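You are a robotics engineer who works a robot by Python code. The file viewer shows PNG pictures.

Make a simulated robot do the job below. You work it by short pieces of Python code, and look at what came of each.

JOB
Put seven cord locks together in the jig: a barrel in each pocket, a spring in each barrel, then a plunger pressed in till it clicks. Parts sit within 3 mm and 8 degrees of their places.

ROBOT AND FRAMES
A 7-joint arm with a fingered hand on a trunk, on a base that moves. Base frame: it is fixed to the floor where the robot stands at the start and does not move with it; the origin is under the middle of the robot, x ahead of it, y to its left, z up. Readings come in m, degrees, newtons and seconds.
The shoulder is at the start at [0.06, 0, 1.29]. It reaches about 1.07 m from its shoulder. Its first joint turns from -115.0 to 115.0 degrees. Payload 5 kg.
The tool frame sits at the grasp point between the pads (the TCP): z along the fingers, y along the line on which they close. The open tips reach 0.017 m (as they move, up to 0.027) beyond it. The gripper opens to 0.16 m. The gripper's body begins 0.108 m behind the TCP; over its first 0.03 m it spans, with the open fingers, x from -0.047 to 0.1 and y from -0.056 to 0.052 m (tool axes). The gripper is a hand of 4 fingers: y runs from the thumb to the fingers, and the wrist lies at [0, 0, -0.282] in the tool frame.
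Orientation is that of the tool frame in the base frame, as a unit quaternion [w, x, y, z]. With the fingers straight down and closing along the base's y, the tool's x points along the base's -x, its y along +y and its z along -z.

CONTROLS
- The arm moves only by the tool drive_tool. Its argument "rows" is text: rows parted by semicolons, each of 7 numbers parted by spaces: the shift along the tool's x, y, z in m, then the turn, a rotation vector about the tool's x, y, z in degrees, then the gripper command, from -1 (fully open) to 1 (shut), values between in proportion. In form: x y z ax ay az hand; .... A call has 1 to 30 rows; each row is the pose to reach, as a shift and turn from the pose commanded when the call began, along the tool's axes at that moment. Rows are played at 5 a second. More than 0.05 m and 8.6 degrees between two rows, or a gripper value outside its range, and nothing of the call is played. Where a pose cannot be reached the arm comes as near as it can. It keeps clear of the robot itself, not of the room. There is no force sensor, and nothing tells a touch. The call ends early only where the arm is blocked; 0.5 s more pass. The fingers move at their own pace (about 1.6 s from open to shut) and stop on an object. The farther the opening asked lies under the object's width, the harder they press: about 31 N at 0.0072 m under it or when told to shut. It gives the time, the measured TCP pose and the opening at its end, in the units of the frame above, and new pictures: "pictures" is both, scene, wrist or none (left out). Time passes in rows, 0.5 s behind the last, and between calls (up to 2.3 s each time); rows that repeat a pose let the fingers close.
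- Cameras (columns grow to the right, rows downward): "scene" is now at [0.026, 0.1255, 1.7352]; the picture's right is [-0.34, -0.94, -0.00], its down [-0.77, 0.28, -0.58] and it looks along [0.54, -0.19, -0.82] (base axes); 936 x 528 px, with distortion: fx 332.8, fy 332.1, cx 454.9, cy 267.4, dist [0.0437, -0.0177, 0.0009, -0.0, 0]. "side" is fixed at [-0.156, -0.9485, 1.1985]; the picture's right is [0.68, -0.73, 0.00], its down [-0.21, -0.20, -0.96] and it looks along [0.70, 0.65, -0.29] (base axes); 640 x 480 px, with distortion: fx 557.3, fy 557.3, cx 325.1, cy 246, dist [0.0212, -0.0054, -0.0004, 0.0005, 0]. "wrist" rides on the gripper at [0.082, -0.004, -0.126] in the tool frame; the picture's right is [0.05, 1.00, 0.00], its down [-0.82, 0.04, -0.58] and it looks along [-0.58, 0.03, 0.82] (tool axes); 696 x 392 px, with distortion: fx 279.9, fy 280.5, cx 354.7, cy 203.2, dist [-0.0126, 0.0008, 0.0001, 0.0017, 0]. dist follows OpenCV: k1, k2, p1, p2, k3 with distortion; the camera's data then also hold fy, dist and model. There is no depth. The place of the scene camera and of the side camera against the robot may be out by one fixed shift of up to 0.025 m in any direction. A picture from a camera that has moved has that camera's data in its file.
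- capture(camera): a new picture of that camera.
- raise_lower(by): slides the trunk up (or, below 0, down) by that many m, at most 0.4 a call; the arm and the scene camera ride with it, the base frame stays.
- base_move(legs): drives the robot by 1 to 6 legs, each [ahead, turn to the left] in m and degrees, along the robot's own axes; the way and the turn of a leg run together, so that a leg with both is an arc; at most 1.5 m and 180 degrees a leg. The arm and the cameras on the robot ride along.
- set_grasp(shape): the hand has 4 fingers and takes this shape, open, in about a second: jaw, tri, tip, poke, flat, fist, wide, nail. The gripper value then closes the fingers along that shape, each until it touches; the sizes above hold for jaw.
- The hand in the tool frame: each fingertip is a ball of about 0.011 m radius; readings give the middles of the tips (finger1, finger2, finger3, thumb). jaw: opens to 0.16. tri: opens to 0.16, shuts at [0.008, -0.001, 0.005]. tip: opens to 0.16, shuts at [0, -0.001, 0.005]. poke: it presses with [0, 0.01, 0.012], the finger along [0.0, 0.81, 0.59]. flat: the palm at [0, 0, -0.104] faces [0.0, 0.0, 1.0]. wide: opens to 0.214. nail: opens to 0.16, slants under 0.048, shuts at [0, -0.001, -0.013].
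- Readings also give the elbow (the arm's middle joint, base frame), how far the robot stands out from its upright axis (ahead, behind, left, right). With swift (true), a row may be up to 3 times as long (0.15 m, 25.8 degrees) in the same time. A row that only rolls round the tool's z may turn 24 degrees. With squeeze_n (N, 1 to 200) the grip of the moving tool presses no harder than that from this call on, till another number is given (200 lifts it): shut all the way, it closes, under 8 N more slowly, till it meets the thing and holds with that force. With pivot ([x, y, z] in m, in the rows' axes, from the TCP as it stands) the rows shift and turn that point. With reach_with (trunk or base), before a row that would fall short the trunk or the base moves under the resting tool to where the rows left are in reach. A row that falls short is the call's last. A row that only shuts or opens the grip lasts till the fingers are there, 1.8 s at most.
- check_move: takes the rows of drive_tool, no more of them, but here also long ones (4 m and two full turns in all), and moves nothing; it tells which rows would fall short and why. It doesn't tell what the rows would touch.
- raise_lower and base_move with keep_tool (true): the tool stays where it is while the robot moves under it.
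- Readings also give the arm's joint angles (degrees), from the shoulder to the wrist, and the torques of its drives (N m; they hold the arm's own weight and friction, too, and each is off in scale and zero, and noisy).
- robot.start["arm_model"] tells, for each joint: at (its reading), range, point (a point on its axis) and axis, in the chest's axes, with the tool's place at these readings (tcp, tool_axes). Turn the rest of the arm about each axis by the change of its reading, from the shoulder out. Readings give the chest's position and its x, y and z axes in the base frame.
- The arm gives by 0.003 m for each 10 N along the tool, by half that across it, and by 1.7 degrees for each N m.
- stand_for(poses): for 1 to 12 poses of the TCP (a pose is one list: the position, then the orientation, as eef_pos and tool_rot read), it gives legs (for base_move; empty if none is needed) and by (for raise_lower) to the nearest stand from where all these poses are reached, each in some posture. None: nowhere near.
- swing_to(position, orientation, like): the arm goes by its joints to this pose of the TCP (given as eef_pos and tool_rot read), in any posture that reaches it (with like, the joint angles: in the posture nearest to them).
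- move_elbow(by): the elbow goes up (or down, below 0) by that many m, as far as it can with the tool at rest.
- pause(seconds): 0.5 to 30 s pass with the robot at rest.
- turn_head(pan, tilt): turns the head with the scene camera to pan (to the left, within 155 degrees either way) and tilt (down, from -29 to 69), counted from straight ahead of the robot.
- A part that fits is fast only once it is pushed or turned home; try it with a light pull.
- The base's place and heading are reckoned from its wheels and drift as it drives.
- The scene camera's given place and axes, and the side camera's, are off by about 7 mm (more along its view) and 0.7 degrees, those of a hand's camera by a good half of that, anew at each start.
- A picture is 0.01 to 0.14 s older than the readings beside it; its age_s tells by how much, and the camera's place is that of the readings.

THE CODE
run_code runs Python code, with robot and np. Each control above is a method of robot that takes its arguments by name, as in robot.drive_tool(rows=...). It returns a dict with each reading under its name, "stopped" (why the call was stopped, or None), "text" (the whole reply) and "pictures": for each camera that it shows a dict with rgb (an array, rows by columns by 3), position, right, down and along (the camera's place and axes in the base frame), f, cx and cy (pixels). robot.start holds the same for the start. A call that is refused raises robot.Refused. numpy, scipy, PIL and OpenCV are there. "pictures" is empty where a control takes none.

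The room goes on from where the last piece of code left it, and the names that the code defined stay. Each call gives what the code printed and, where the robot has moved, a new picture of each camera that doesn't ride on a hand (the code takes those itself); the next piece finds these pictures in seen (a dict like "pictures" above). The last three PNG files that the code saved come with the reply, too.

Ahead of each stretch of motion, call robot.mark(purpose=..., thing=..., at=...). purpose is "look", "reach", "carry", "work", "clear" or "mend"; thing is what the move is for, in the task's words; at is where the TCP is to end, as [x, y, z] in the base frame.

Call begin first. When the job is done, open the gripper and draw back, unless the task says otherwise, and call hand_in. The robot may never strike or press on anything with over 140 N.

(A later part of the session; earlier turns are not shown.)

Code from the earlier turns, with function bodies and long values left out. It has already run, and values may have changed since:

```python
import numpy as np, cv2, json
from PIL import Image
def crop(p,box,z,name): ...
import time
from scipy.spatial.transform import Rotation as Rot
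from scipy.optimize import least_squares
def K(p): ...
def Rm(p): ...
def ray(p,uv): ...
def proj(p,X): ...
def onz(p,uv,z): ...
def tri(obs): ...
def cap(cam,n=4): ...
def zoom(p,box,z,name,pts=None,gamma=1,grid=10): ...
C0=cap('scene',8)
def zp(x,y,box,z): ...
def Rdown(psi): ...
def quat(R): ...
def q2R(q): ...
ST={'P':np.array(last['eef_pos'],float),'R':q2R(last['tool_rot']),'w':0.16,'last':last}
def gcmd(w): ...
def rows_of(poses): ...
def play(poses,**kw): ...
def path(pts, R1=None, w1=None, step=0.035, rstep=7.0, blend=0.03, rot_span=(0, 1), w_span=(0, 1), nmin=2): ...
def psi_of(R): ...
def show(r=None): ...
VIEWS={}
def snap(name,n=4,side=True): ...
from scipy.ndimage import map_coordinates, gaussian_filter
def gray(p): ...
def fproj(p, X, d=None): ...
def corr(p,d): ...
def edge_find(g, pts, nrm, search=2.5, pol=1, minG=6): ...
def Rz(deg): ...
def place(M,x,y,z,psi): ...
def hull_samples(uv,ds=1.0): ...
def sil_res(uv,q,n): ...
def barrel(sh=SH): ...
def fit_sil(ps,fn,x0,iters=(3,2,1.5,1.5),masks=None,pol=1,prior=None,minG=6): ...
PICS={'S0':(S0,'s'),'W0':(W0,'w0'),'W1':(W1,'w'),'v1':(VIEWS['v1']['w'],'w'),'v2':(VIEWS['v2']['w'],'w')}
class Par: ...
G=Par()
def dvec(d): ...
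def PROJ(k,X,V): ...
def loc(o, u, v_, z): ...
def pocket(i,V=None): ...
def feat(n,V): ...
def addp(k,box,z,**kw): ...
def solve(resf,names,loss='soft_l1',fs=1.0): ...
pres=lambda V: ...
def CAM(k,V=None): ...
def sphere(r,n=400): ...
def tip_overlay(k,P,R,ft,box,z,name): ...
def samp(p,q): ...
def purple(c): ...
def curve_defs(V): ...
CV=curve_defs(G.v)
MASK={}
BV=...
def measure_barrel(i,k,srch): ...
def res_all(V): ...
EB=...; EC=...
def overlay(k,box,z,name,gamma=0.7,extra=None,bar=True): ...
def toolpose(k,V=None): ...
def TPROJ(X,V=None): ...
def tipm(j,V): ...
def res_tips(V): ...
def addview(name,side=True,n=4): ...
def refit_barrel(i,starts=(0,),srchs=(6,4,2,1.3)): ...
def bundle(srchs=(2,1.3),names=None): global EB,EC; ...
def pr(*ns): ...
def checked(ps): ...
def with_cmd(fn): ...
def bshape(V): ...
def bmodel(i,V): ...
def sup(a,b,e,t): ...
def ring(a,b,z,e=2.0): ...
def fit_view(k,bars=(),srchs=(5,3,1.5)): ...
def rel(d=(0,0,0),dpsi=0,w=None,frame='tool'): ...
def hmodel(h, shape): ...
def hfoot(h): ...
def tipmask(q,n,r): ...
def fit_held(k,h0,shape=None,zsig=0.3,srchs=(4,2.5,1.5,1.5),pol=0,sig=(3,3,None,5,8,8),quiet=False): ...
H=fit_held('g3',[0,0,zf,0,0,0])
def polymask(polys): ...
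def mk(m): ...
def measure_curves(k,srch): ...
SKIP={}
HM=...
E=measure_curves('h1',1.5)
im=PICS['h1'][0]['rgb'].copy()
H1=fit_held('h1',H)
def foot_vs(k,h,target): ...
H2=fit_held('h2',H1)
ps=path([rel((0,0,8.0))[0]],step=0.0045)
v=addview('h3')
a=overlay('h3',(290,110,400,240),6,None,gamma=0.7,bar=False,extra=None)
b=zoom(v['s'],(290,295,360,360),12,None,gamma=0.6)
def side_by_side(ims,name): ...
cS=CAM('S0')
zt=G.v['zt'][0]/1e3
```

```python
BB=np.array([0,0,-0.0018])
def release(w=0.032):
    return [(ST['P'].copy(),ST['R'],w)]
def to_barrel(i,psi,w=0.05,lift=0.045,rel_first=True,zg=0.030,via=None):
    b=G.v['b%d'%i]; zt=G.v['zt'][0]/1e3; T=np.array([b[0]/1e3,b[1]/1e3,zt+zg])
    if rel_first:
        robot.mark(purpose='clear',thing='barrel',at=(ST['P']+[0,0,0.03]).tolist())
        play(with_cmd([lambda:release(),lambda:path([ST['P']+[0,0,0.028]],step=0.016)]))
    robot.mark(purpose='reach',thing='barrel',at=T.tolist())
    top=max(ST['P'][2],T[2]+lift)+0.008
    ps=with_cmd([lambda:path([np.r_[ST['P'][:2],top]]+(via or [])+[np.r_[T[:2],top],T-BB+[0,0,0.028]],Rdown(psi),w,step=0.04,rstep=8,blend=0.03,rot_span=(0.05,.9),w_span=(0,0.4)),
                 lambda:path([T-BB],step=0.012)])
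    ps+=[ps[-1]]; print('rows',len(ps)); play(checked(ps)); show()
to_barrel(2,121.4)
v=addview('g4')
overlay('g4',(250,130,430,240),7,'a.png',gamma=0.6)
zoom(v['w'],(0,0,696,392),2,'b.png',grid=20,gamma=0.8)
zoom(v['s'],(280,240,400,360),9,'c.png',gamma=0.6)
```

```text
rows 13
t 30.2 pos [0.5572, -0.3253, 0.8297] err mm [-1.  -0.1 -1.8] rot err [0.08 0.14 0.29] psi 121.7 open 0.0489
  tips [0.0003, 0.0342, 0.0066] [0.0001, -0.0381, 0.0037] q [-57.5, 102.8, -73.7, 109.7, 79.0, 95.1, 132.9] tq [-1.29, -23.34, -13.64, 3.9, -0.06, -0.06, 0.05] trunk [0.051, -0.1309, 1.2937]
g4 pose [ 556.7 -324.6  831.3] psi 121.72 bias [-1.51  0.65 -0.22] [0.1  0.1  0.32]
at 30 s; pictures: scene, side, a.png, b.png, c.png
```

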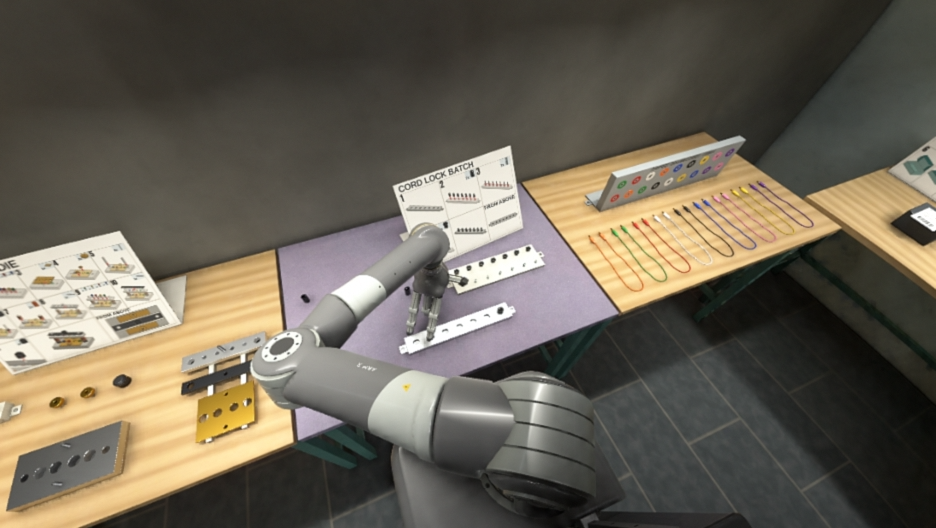

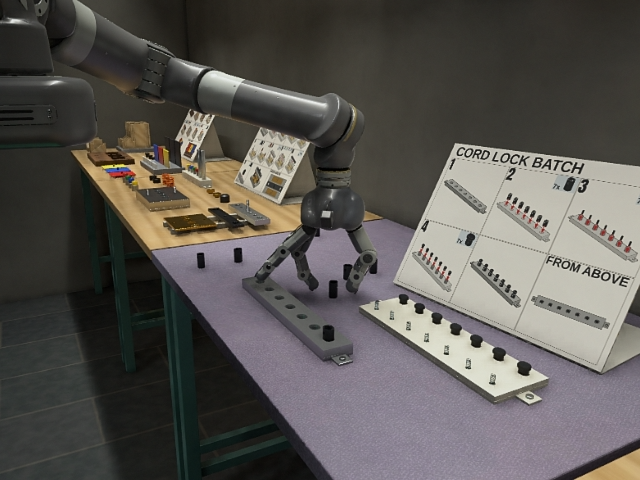

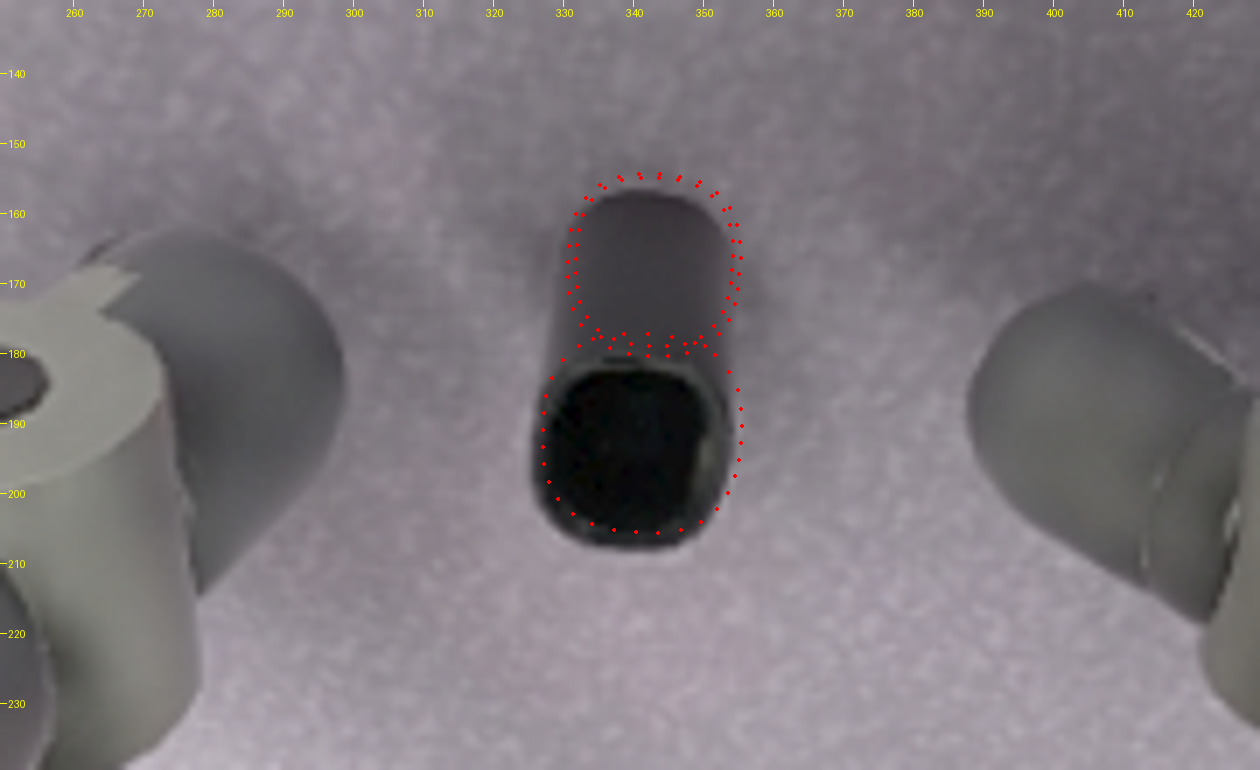

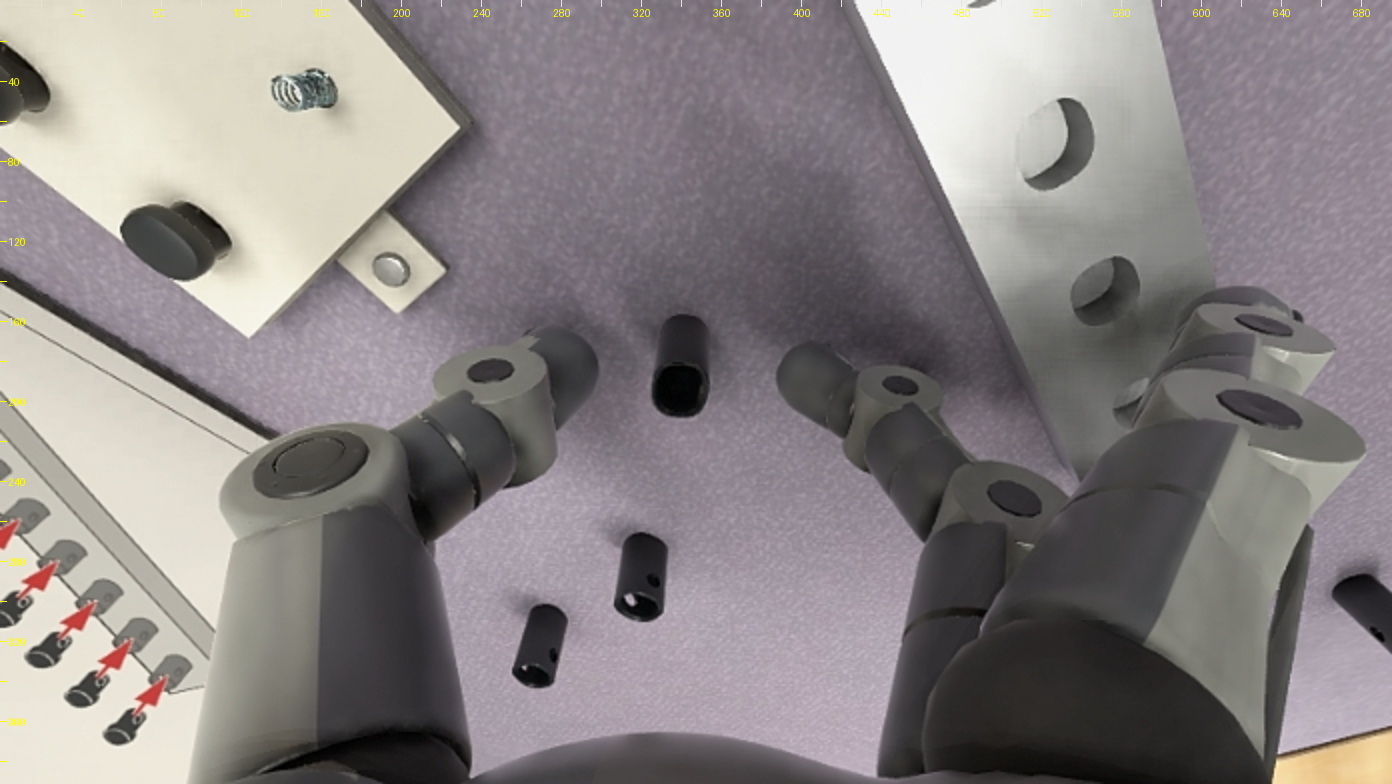

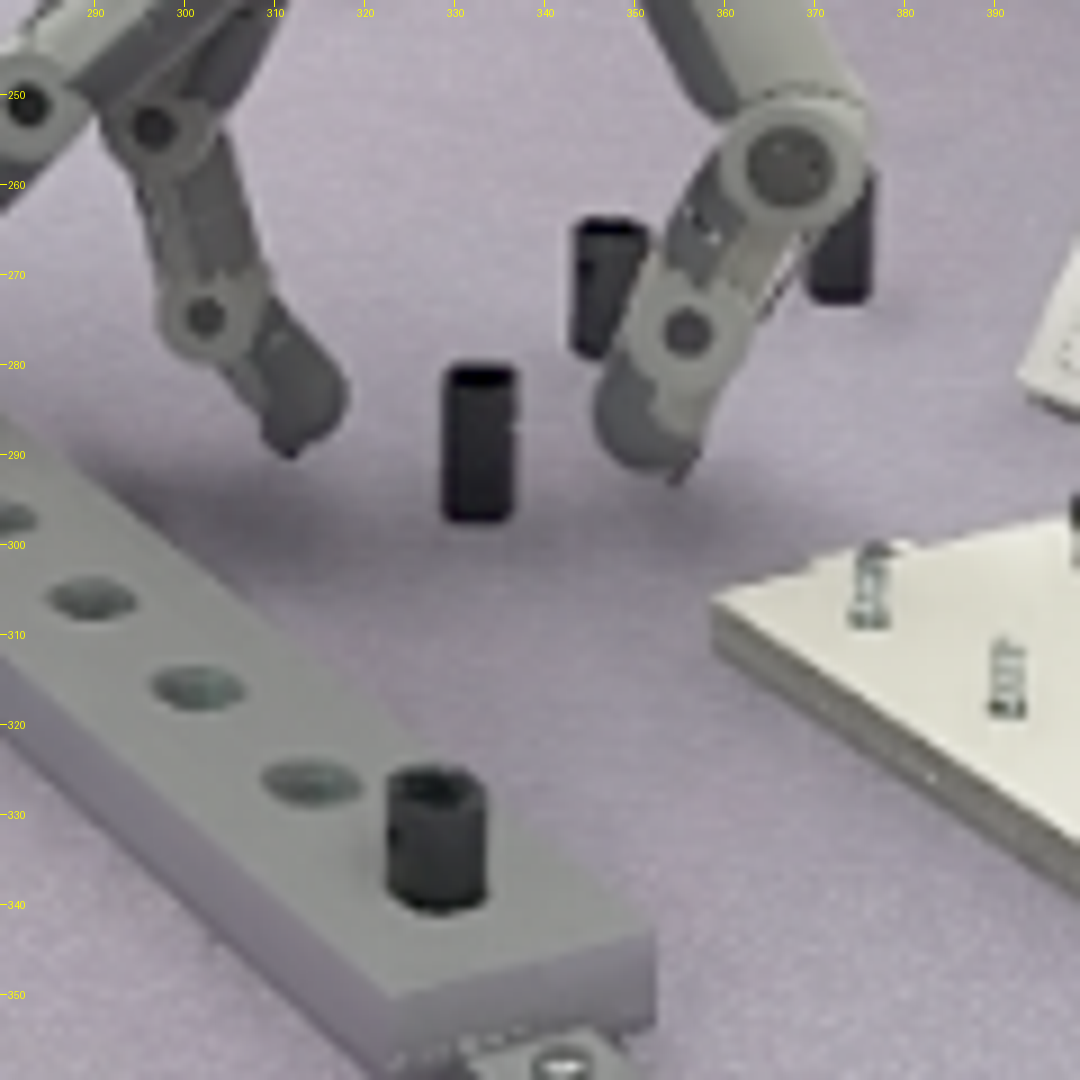

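```python
t0=time.time()
PICS_ALL=PICS
for i in(2,3,4): BV[i].append('g4')
SKIP['g4']=('P0',)
fit_view('g4',[2,3,4])
BUN=['S0','W0','W1','v1','v2','g1','g2','h1','g4']
def bundle(srchs=(2,1.3),extra=()):
    global EC,EB
    ks=set(BUN)|{k for i in BV for k in BV[i]}
    names=[n for n in G.v if not n.startswith('n_') or n[2:] in ks]
    for srch in srchs:
        EC=sum([measure_curves(k,srch) for k in BUN],[]); EB=[e for e in[measure_barrel(i,k,srch) for i in BV for k in BV[i]] if len(e[2])]
        o=solve(lambda V:np.r_[res_all(V),res_tips(V)],names,fs=1.5); print(round(o.cost),len(o.fun))
bundle(); pr('dW','dS','jig','pk','pke','tray','zt','bsh','bch','biasW','b2','b3','b4','n_g4','n_h1')
def in_tool(k,i):
    P,R=toolpose(k); b=G.v['b%d'%i]; f=R.T@(np.r_[b[:2],G.v['zt']]/1e3-P)*1e3; dp=(b[2]-psi_of(R)+90)%180-90
    print('tool',(P*1e3).round(2),'psi %.1f'%psi_of(R),'foot in tool',f.round(2),'dpsi %.1f'%dp); return f,dp
f,dp=in_tool('g4',2); print(time.time()-t0)
overlay('g4',(245,145,375,350),6,'a.png',gamma=0.6)
```

```text
g4 n [ 1.33 -1.43  1.51  0.03 -0.17 -0.01] +- [0.06 0.05 0.02 0.01 0.02 0.01] pts 476 rms 0.85 [('Jbd', 31), ('Jca', 25), ('Tbd', 26), ('P3', 4), ('P4', 44), ('P5', 29)]
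575 3197
505 3181
dW [ 5.51  2.52 -2.87  0.8  -0.   -0.03] +- [0.29 0.25 0.45 0.03 0.06 0.07]
dS [ 0.48  6.38 -9.86 -0.29  0.9  -0.06] +- [1.33 0.57 1.42 0.02 0.08 0.04]
jig [ 444.62 -329.42  160.64  817.7   329.2    49.88] +- [0.37 0.48 0.09 0.54 0.86 0.09]
pk [44.96  0.17  0.05  9.94  8.48] +- [0.07 0.34 0.02 0.04 0.03]
pke [2.49] +- [0.03]
tray [ 529.53 -571.31  160.67  811.51  320.3    95.77] +- [0.6  0.46 0.1  0.58 0.58 0.56]
zt [799.84] +- [0.59]
bsh [ 9.32  7.9  29.68  2.55] +- [0.03 0.03 0.2  0.03]
bch [0.59] +- [0.21]
biasW [-0.2] +- [0.02]
b2 [ 559.57 -325.5   -61.56] +- [0.45 0.41 0.64]
b3 [ 649.14 -285.92  171.92] +- [0.6  0.52 1.31]
b4 [ 715.28 -298.74  146.52] +- [0.72 0.58 1.  ]
n_g4 [ 0.   -0.72  0.92  0.04 -0.07  0.03] +- [0.33 0.28 0.29 0.04 0.04 0.04]
n_h1 [ 0.38  0.36  0.17 -0.    0.09 -0.1 ] +- [0.29 0.29 0.26 0.05 0.05 0.04]
tool [ 556.64 -324.81  830.03] psi 121.7 foot in tool [-2.17 -2.17 30.19] dpsi -3.2
1133.6330120563507
at 30 s; pictures: a.png
```

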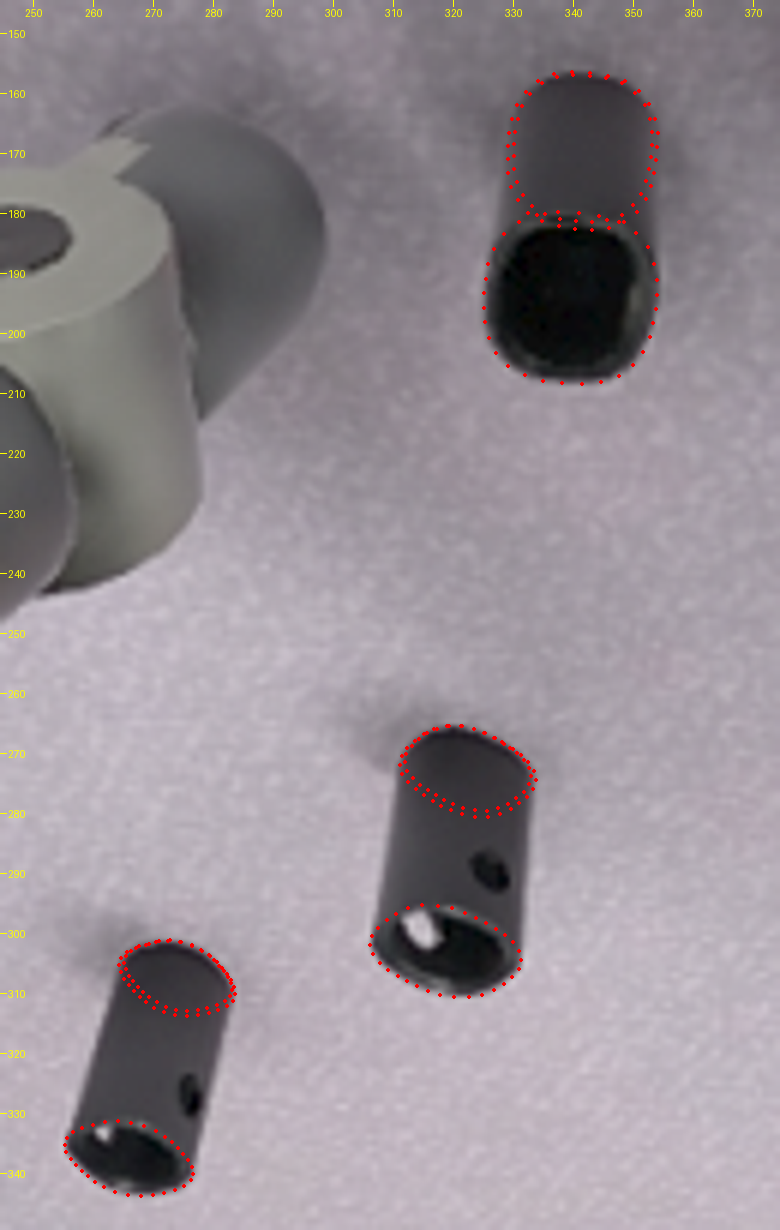

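```python
t0=time.time()
def fit_view(k,bars=(),srchs=(5,2.5,1.5),quiet=False):
    for srch in srchs:
        E=measure_curves(k,srch); B=[e for e in[measure_barrel(i,k,srch) for i in bars] if len(e[2])]
        Xc=np.concatenate([CV[n](G.v,t) for _,n,t,q,nr in E]) if E else np.zeros((0,3))
        qc=np.concatenate([e[3] for e in E]) if E else None; nc=np.concatenate([e[4] for e in E]) if E else None
        Mb=[bmodel(i,G.v) for _,i,q,n in B]
        def f(V):
            r=[(((PROJ(k,Xc,V)-qc)*nc).sum(1)-V['biasJW'][0])/0.3] if E else []
            r+=[(sil_res(PROJ(k,M,V),q,n)+V['biasW'][0])/0.25 for M,(_,i,q,n) in zip(Mb,B)]
            return np.concatenate(r)
        o=solve(f,['n_'+k],fs=1.5*srch)
    if not quiet: print(k,'n',G.v['n_'+k].round(2),'+-',G.sd['n_'+k][:3].round(2),'pts',len(o.fun),'rms %.2f'%np.sqrt(np.mean(o.fun**2)),[(e[1],len(e[2])) for e in E])
def grasp_barrel(f,dp,name,zg=30.0):
    robot.mark(purpose='reach',thing='barrel',at=(ST['P']+BB).tolist())
    dz=f[2]-zg; dz=0 if abs(dz)<0.5 else dz
    a=rel((f[0],f[1]+1.0,dz),dp,0.034)
    play([a,(a[0],a[1],0.028),(a[0],a[1],0.0)],squeeze_n=7); show()
    v=addview(name); MASK[name]=mk(HM); fit_view(name); P,R=toolpose(name)
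    H=fit_held(name,[0,-1,P[2]*1e3-G.v['zt'][0],0,0,0]); return H
def carry_barrel(H,j,name,via=(),hover=0.008):
    psj=G.v['jig'][2]; pk=pocket(j); R1=Rdown(psj+H[5]*0.7); T=pk-R1@hfoot(H)+[0,0,hover]
    robot.mark(purpose='carry',thing='barrel',at=(T-[0,0,hover+0.011]).tolist())
    top=0.882
    ps=path([np.r_[ST['P'][:2],top]]+list(via)+[np.r_[T[:2],top],T-BB],R1,step=0.03,rstep=8,blend=0.022,rot_span=(.15,.8))
    ps+=[ps[-1]]; print('rows',len(ps)); play(checked(ps)); show()
    return look_held(name,H,j)
FILLED={0}
def look_held(name,H,j):
    v=addview(name); MASK[name]=mk(HM); SKIP[name]=tuple('P%d'%i for i in FILLED|{j})
    fit_view(name); H1=fit_held(name,H); d=foot_vs(name,H1,pocket(j))
    a=overlay(name,(285,95,405,300),5,None,gamma=0.7,bar=False)
    a2=zoom(v['w'],(315,140,372,215),13,None,gamma=0.5,pts=TPROJ(hmodel(H1,bshape(G.v)))[::3])
    c=PROJ('S0',pocket(j),G.v)[0]; P,R=toolpose(name)
    b=zoom(v['s'],(c[0]-20,c[1]-40,c[0]+20,c[1]+15),12,None,gamma=0.6,pts=PROJ('S0',P+hmodel(H1,bshape(G.v))@R.T,G.v)[::6])
    side_by_side([a,a2,b],'a.png'); return H1,d
H=grasp_barrel(f,dp,'g5')
H1,d=carry_barrel(H,1,'h4'); print(time.time()-t0)
```

```text
t 32.9 pos [0.5599, -0.3243, 0.8296] err mm [-0.7  0.8 -1.9] rot err [-0.   -0.    0.06] psi 118.2 open 0.0137
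  tips [-0.0001, 0.0159, 0.0061] [0.0, -0.0201, 0.004] q [-57.6, 102.9, -73.9, 109.3, 78.9, 95.3, 136.7] tq [-1.19, -22.08, -13.64, 3.85, -0.11, -0.08, 0.07] trunk [0.051, -0.1309, 1.2936]
g5 pose [ 559.5 -323.9  829.6] psi 118.19 bias [-1.11  1.22 -1.92] [-0.01  0.03  0.01]
g5 n [-0.09  0.32 -0.57 -0.03  0.01 -0.01] +- [0.1  0.13 0.09] pts 178 rms 0.54 [('Jbd', 36), ('Jca', 16), ('Tbd', 29), ('P4', 44), ('P5', 47)]
g5 held [-0.12 -1.52 31.01  0.19  0.54 -3.6 ] +- [0.69 0.11 0.92 0.48 0.77 2.78] foot [ 0.12 -1.62 31.01] n 91 rms 0.46
rows 12
t 35.5 pos [0.4116, -0.4121, 0.8545] err mm [-1.9  1.3 -4. ] rot err [-0.07  0.51 -0.04] psi 158.1 open 0.0128
  tips [-0.0001, 0.0159, 0.0061] [0.0, -0.0201, 0.004] q [-43.9, 94.2, -69.1, 125.4, 79.0, 89.8, 70.1] tq [-1.38, -20.02, -12.7, 4.08, -0.06, -0.19, 0.1] trunk [0.0519, -0.1305, 1.287]
h4 pose [ 412.7 -412.1  855.5] psi 158.06 bias [-0.78  1.28 -3.04] [-0.15  0.49 -0.06]
h4 n [ 0.28 -0.25 -1.07 -0.01  0.04  0.01] +- [0.08 0.16 0.06] pts 203 rms 0.65 [('Jab', 24), ('Jbd', 30), ('Jca', 43), ('Tbd', 17), ('Tdc', 13), ('P2', 26), ('P3', 30), ('P4', 14)]
h4 held [-0.09 -1.07 30.97  1.87  0.95  5.88] +- [0.23 0.04 0.3  0.15 0.31 1.09] foot [ 0.38 -1.89 30.95] n 97 rms 0.27
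h4 tool [ 412.06 -412.75  856.22] foot-target in tool axes [ 0.29  1.52 -7.55] part psi-jig -8.4 lean (foot toward x,y) deg [ 1.4 -1.3] cmd bias [-1.4   0.64 -2.3 ]
14.510765552520752
at 36 s; pictures: scene, side, a.png
```

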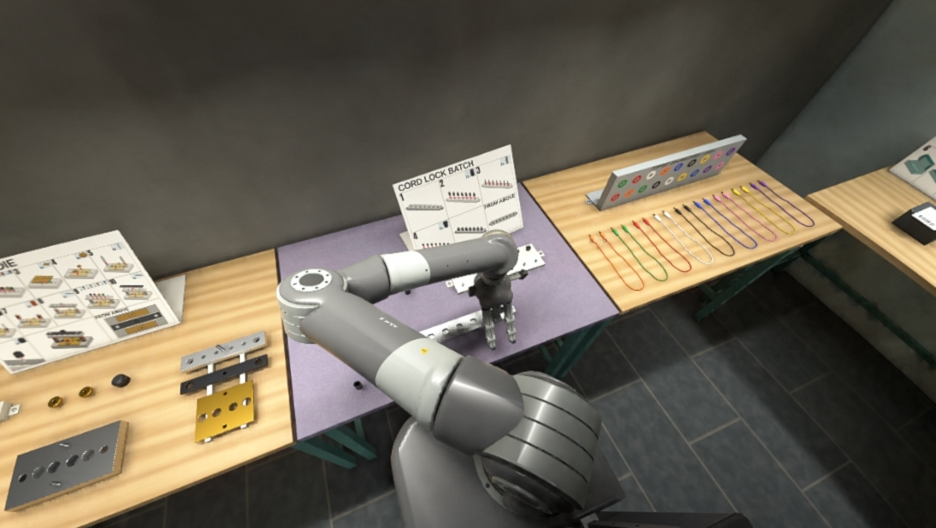

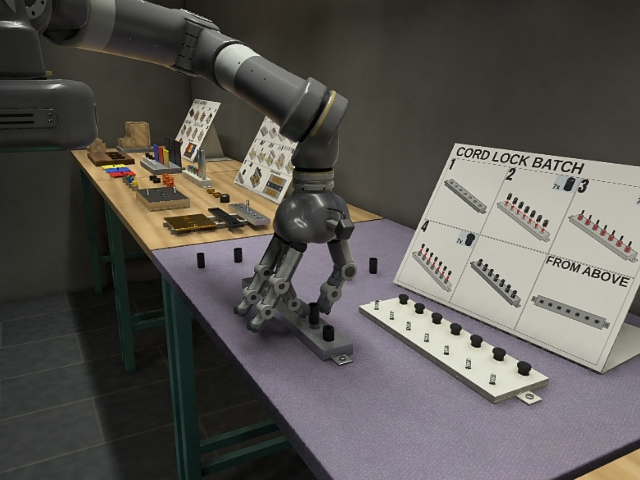

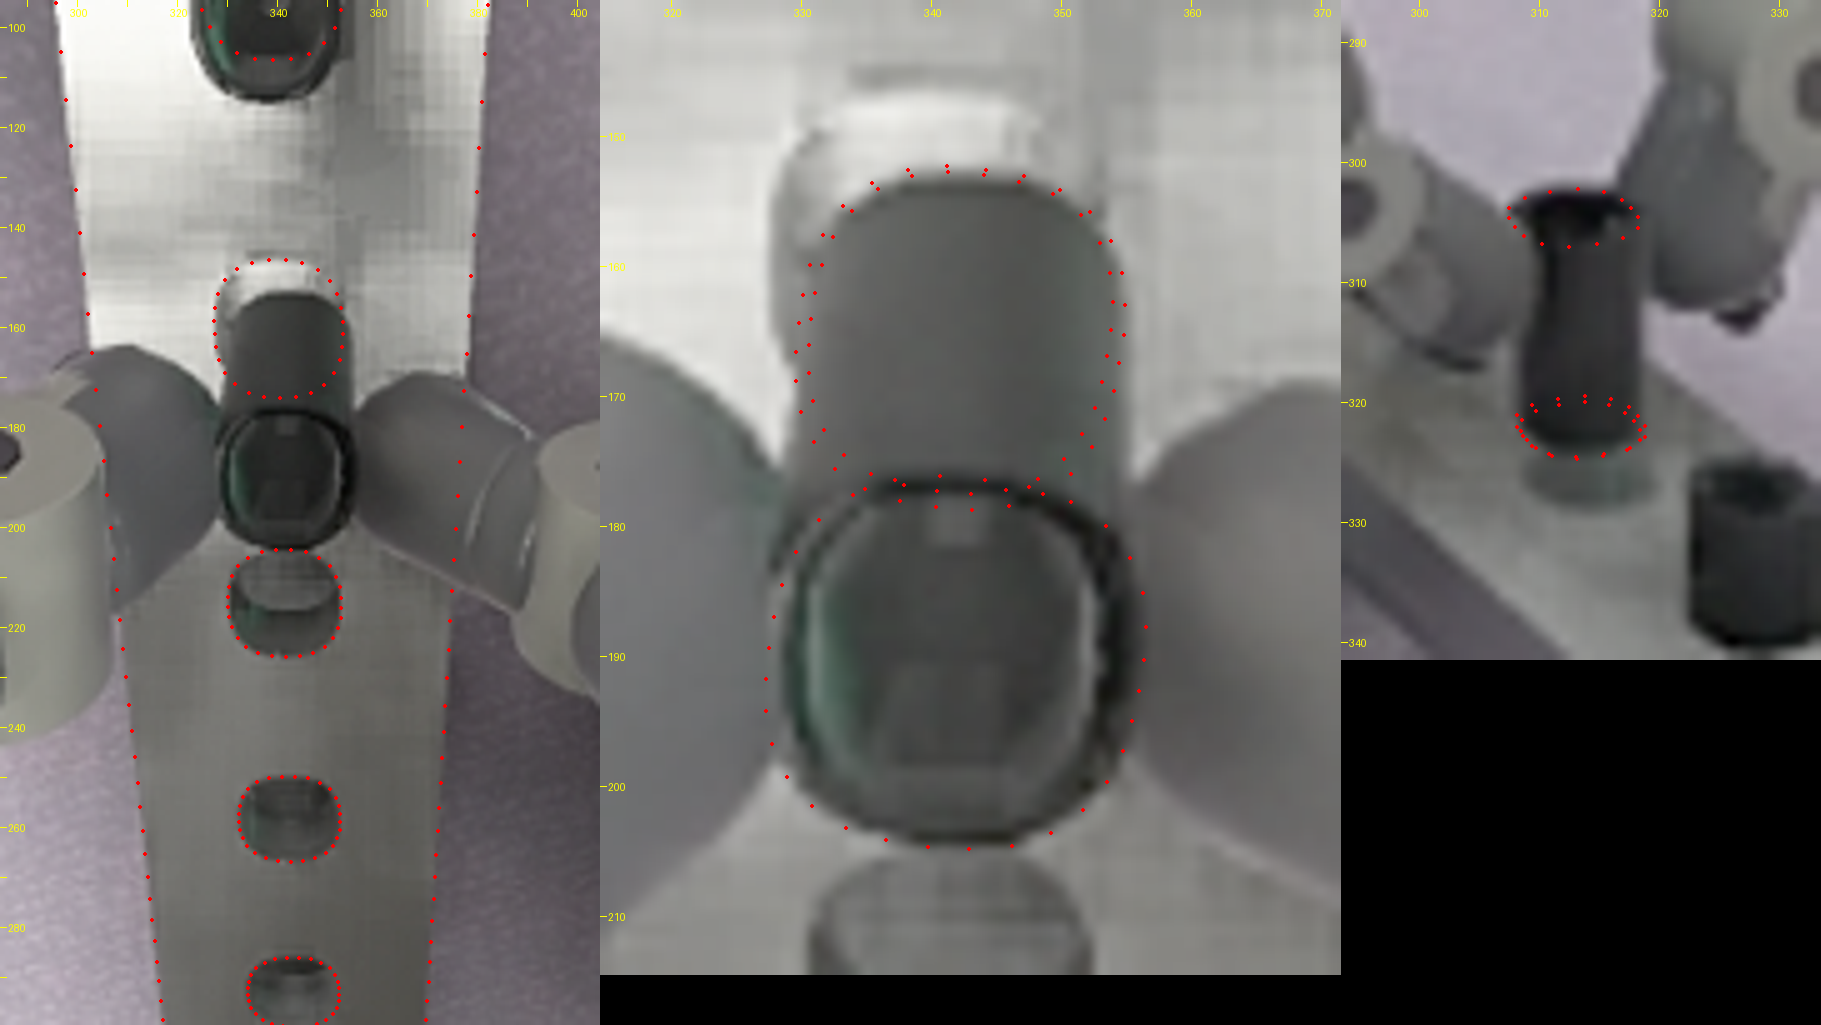

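```python
def ridge_fit(k,h,sign=1):
    p=PICS[k][0]; g=gray(p); a,b_,hh,e=G.v['bsh']; h=h.copy(); t=np.linspace(0,1,72,endpoint=False)
    def cur(x,t):
        h2=h.copy(); h2[0]+=x[0];h2[1]+=x[1];h2[5]=x[2]
        return TPROJ(hmodel(h2,sup(a-x[3],b_-x[4],e,t)/1e3+[0,0,hh/1e3]))
    x=np.array([0,0,0,.6,.6])
    for it in range(3):
        pts=cur(x,t); tg=cur(x,t+1e-3)-pts; tg/=np.linalg.norm(tg,axis=1)[:,None]; n=np.c_[tg[:,1],-tg[:,0]]
        s_=np.arange(-1.6,1.61,.1); Q=pts[:,None]+s_[None,:,None]*n[:,None]
        I=map_coordinates(gaussian_filter(g,.5),[Q[...,1],Q[...,0]],order=3)*sign; kk=I.argmin(1); ok=(kk>0)&(kk<len(s_)-1)
        q=pts+s_[kk][:,None]*n
        o=least_squares(lambda x:(((cur(x,t)-q)*n).sum(1))[ok]/.25,x,loss='soft_l1'); x=o.x
    sd=np.sqrt(np.diag(np.linalg.inv(o.jac.T@o.jac)))
    print(k,'rim',x.round(2),'+-',sd.round(2),ok.sum()); return x
H1=fit_held('h4',np.r_[H[:5],0],sig=(3,3,None,5,8,0.7)); 
ridge_fit('h4',H1); ridge_fit('h1',H2*0+[0.48,-0.97,29.58,0.23,1.54,0]); ridge_fit('h3',H2*0+[0.48,-0.97,29.58,0.23,1.54,0]);ridge_fit('g5',H1)
d=foot_vs('h4',H1,pocket(1))
side_by_side([zoom(PICS[k][0],(320,145,365,212),12,None,gamma=0.5) for k in('g5','h4','h1')],'a.png')
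```

```text
h4 held [ 0.1  -1.05 30.73  1.65  0.78  2.68] +- [0.35 0.05 0.45 0.17 0.41 1.26] foot [ 0.46 -1.78 30.72] n 97 rms 0.31
h4 rim [ 0.19 -0.04  1.22  0.61  1.24] +- [0.04 0.03 0.8  0.04 0.03] 72
h1 rim [ 0.07  0.24 -1.08  0.5   1.04] +- [0.04 0.03 0.82 0.05 0.03] 72
h3 rim [ 0.19  0.28 -0.67  0.34  1.08] +- [0.04 0.03 0.88 0.05 0.04] 72
g5 rim [ -0.28   0.05 -33.97   2.37   1.53] +- [0.1  0.07 4.41 0.11 0.08] 32
h4 tool [ 412.06 -412.75  856.22] foot-target in tool axes [ 0.37  1.63 -7.78] part psi-jig -5.2 lean (foot toward x,y) deg [ 1.2 -1.1] cmd bias [-1.4   0.64 -2.3 ]
at 36 s; pictures: a.png
```

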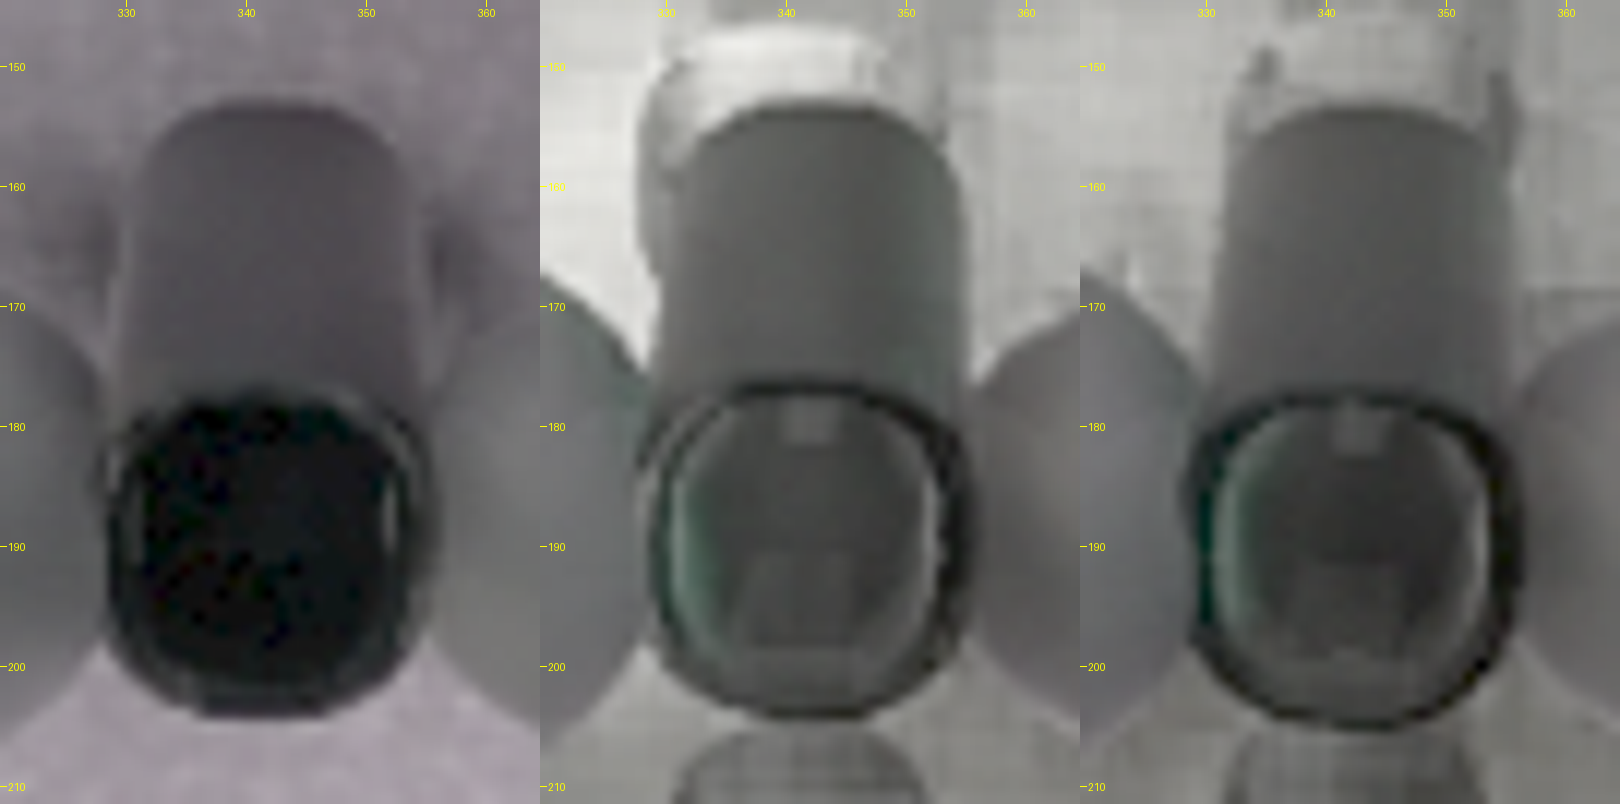

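```python
def look_held(name,H,j,zs=0.15):
    v=addview(name); MASK[name]=mk(HM); SKIP[name]=tuple('P%d'%i for i in FILLED|{j})
    fit_view(name,quiet=True); H1=fit_held(name,np.r_[H[:5],0],zsig=zs,sig=(3,3,None,5,8,0.5)); d=foot_vs(name,H1,pocket(j))
    a=overlay(name,(285,95,405,300),4,None,gamma=0.7,bar=False)
    a2=zoom(v['w'],(315,140,372,215),11,None,gamma=0.5,pts=TPROJ(hmodel(H1,bshape(G.v)))[::3])
    c=PROJ('S0',pocket(j),G.v)[0]; P,R=toolpose(name)
    b=zoom(v['s'],(c[0]-20,c[1]-40,c[0]+20,c[1]+15),12,None,gamma=0.6,pts=PROJ('S0',P+hmodel(H1,bshape(G.v))@R.T,G.v)[::6])
    side_by_side([a,a2,b],'a.png'); return H1,d
robot.mark(purpose='carry',thing='barrel',at=(pocket(1)+[0,0,0.0195]).tolist())
a=rel((-0.4,-1.6,4.5),3.0)
play(path([a[0]],a[1])+[a]); show()
H2,d=look_held('h5',H1,1)
```

```text
t 36.5 pos [0.414, -0.4133, 0.8516] err mm [-1.1  0.3 -2.4] rot err [-0.12 -0.23  0.24] psi 161.4 open 0.0128
  tips [-0.0001, 0.0159, 0.0061] [0.0, -0.0201, 0.004] q [-43.6, 94.2, -68.5, 125.1, 80.0, 89.4, 66.8] tq [-0.5, -20.45, -12.32, 3.55, -0.21, -0.05, 0.01] trunk [0.0518, -0.1309, 1.287]
h5 pose [ 414.9 -412.4  852.5] psi 161.25 bias [-0.16  1.25 -1.48] [-0.08 -0.1   0.13]
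h5 held [ 0.19 -0.84 30.67  2.49  0.4   4.76] +- [0.13 0.06 0.17 0.15 0.24 1.22] foot [ 0.42 -1.94 30.65] n 100 rms 0.38
h5 tool [ 414.66 -412.91  852.15] foot-target in tool axes [-0.58 -1.38 -3.8 ] part psi-jig -4.1 lean (foot toward x,y) deg [ 0.6 -2.6] cmd bias [-0.44  0.71 -1.86]
at 36 s; pictures: scene, side, a.png
```

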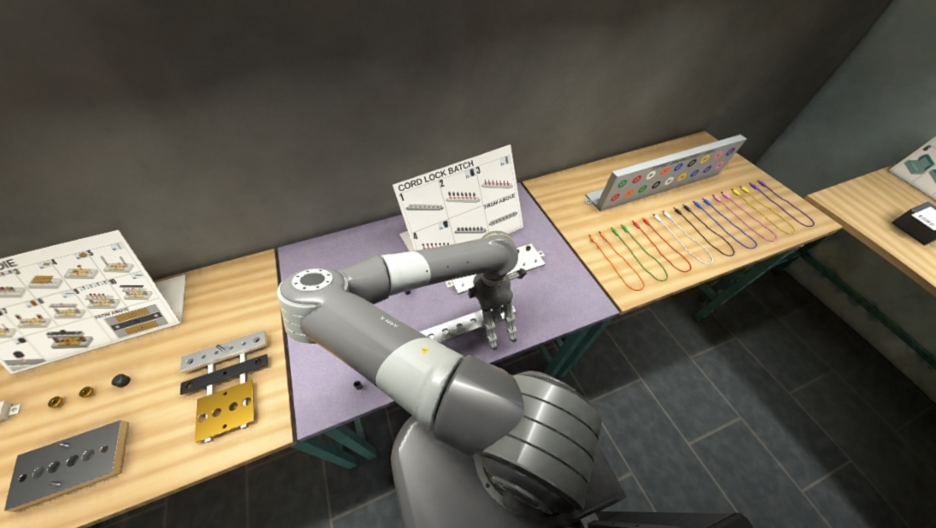

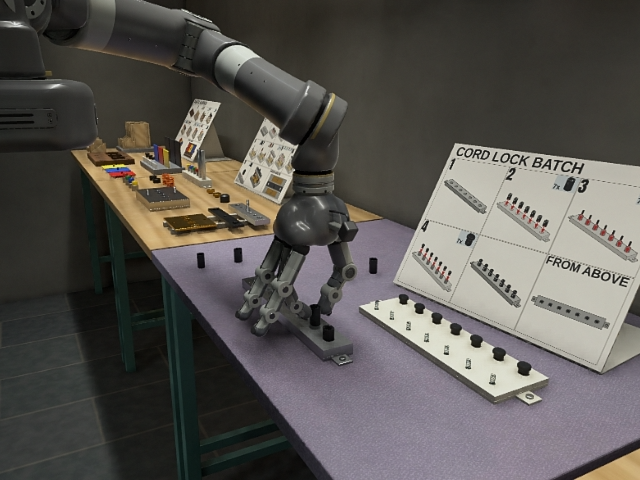

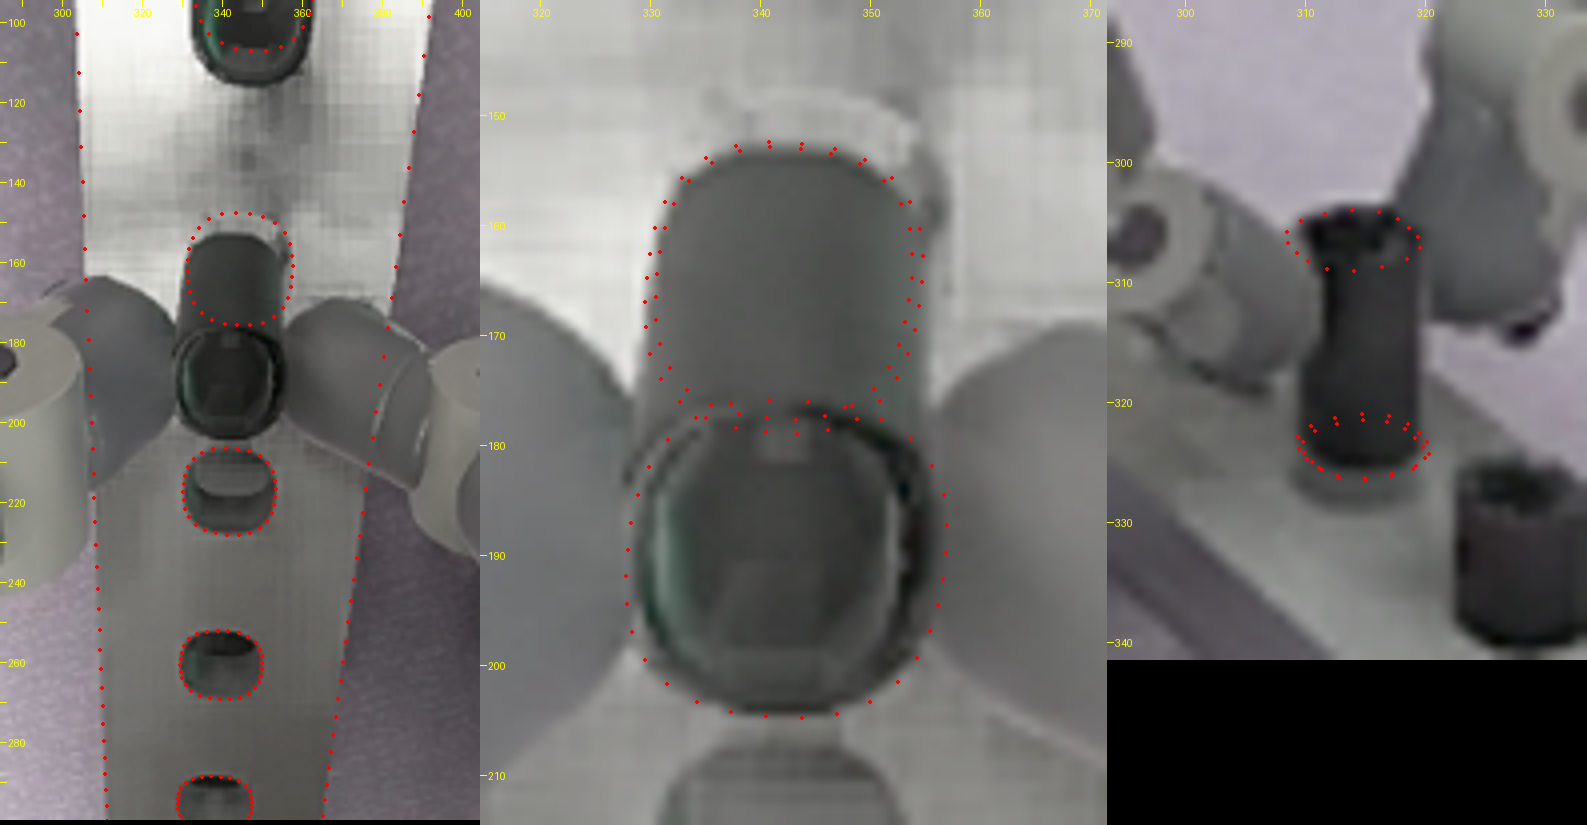

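```python
def fit_held(k,h0,shape=None,zsig=0.3,srchs=(4,2.5,1.5,1.5),sig=(3,3,None,5,8,0.3),quiet=False,mask=None):
    shape=bshape(G.v) if shape is None else shape; p=PICS[k][0]; h=np.array(h0,float); h0=h.copy(); sg=np.array([sig[0],sig[1],zsig,*sig[3:]],float)
    for srch in srchs:
        pts,n=hull_samples(TPROJ(hmodel(h,shape)),0.8); q,ok,Gd=edge_find(gray(p),pts,n,srch,1,3); ok&=tipmask(q,n,VIEWS[k]['r'])
        if mask: ok&=mask(q,n)
        q,n=q[ok],n[ok]
        def f(h):
            r=(sil_res(TPROJ(hmodel(h,shape)),q,n)+G.v['biasW'][0])/0.3; fs=max(1.2,srch*0.8)
            return np.r_[np.sign(r)*np.sqrt(np.log1p((r/fs)**2))*fs,(h-h0)/sg]
        o=least_squares(f,h); h=o.x
    sd=np.sqrt(np.diag(np.linalg.inv(o.jac.T@o.jac)))
    if not quiet: print(k,'held',h.round(2),'foot',(hfoot(h)*1e3).round(2),'n',len(q),'rms %.2f'%(0.3*np.sqrt(np.mean(o.fun**2))))
    VIEWS[k]['hq']=q; return h
for k in('g5','h4','h5'): Hk=fit_held(k,[0,-1,30.4,0,0,0.5],zsig=.1)
d=foot_vs('h5',Hk,pocket(1))
a=rel((0.4,1.2,2.3),0)
play([a,a]); show()
H2,d=look_held('h6',Hk,1)
```

```text
g5 held [ 0.31 -1.37 30.42  1.11  0.15  0.43] foot [ 0.38 -1.86 30.41] n 91 rms 0.25
h4 held [ 0.36 -1.09 30.38  1.3   0.52  0.62] foot [ 0.59 -1.67 30.38] n 97 rms 0.17
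h5 held [ 0.39 -0.96 30.38  1.9   0.32  0.63] foot [ 0.54 -1.8  30.37] n 100 rms 0.17
h5 tool [ 414.66 -412.91  852.15] foot-target in tool axes [-0.46 -1.24 -4.08] part psi-jig -0.0 lean (foot toward x,y) deg [ 0.4 -2.1] cmd bias [-0.44  0.71 -1.86]
t 37.1 pos [0.4133, -0.413, 0.8488] err mm [-0.5  0.6 -2.9] rot err [-0.12 -0.23  0.24] psi 161.4 open 0.0128
  tips [-0.0001, 0.0159, 0.0061] [0.0, -0.0201, 0.004] q [-43.9, 95.5, -68.4, 125.0, 80.8, 90.2, 66.7] tq [-1.05, -19.74, -12.61, 3.88, -0.08, -0.12, 0.11] trunk [0.052, -0.1307, 1.291]
h6 pose [ 413.3 -412.2  848.3] psi 161.13 bias [-0.56  1.38 -3.44] [-0.18 -0.04  0.01]
h6 held [ 0.39 -0.68 30.33  3.    0.41  0.32] foot [ 0.58 -2.   30.29] n 99 rms 0.26
h6 tool [ 413.48 -412.91  849.34] foot-target in tool axes [-0.04 -0.32 -1.35] part psi-jig 0.3 lean (foot toward x,y) deg [ 0.5 -3.1] cmd bias [-0.35  0.7  -2.37]
at 37 s; pictures: scene, side, a.png
```

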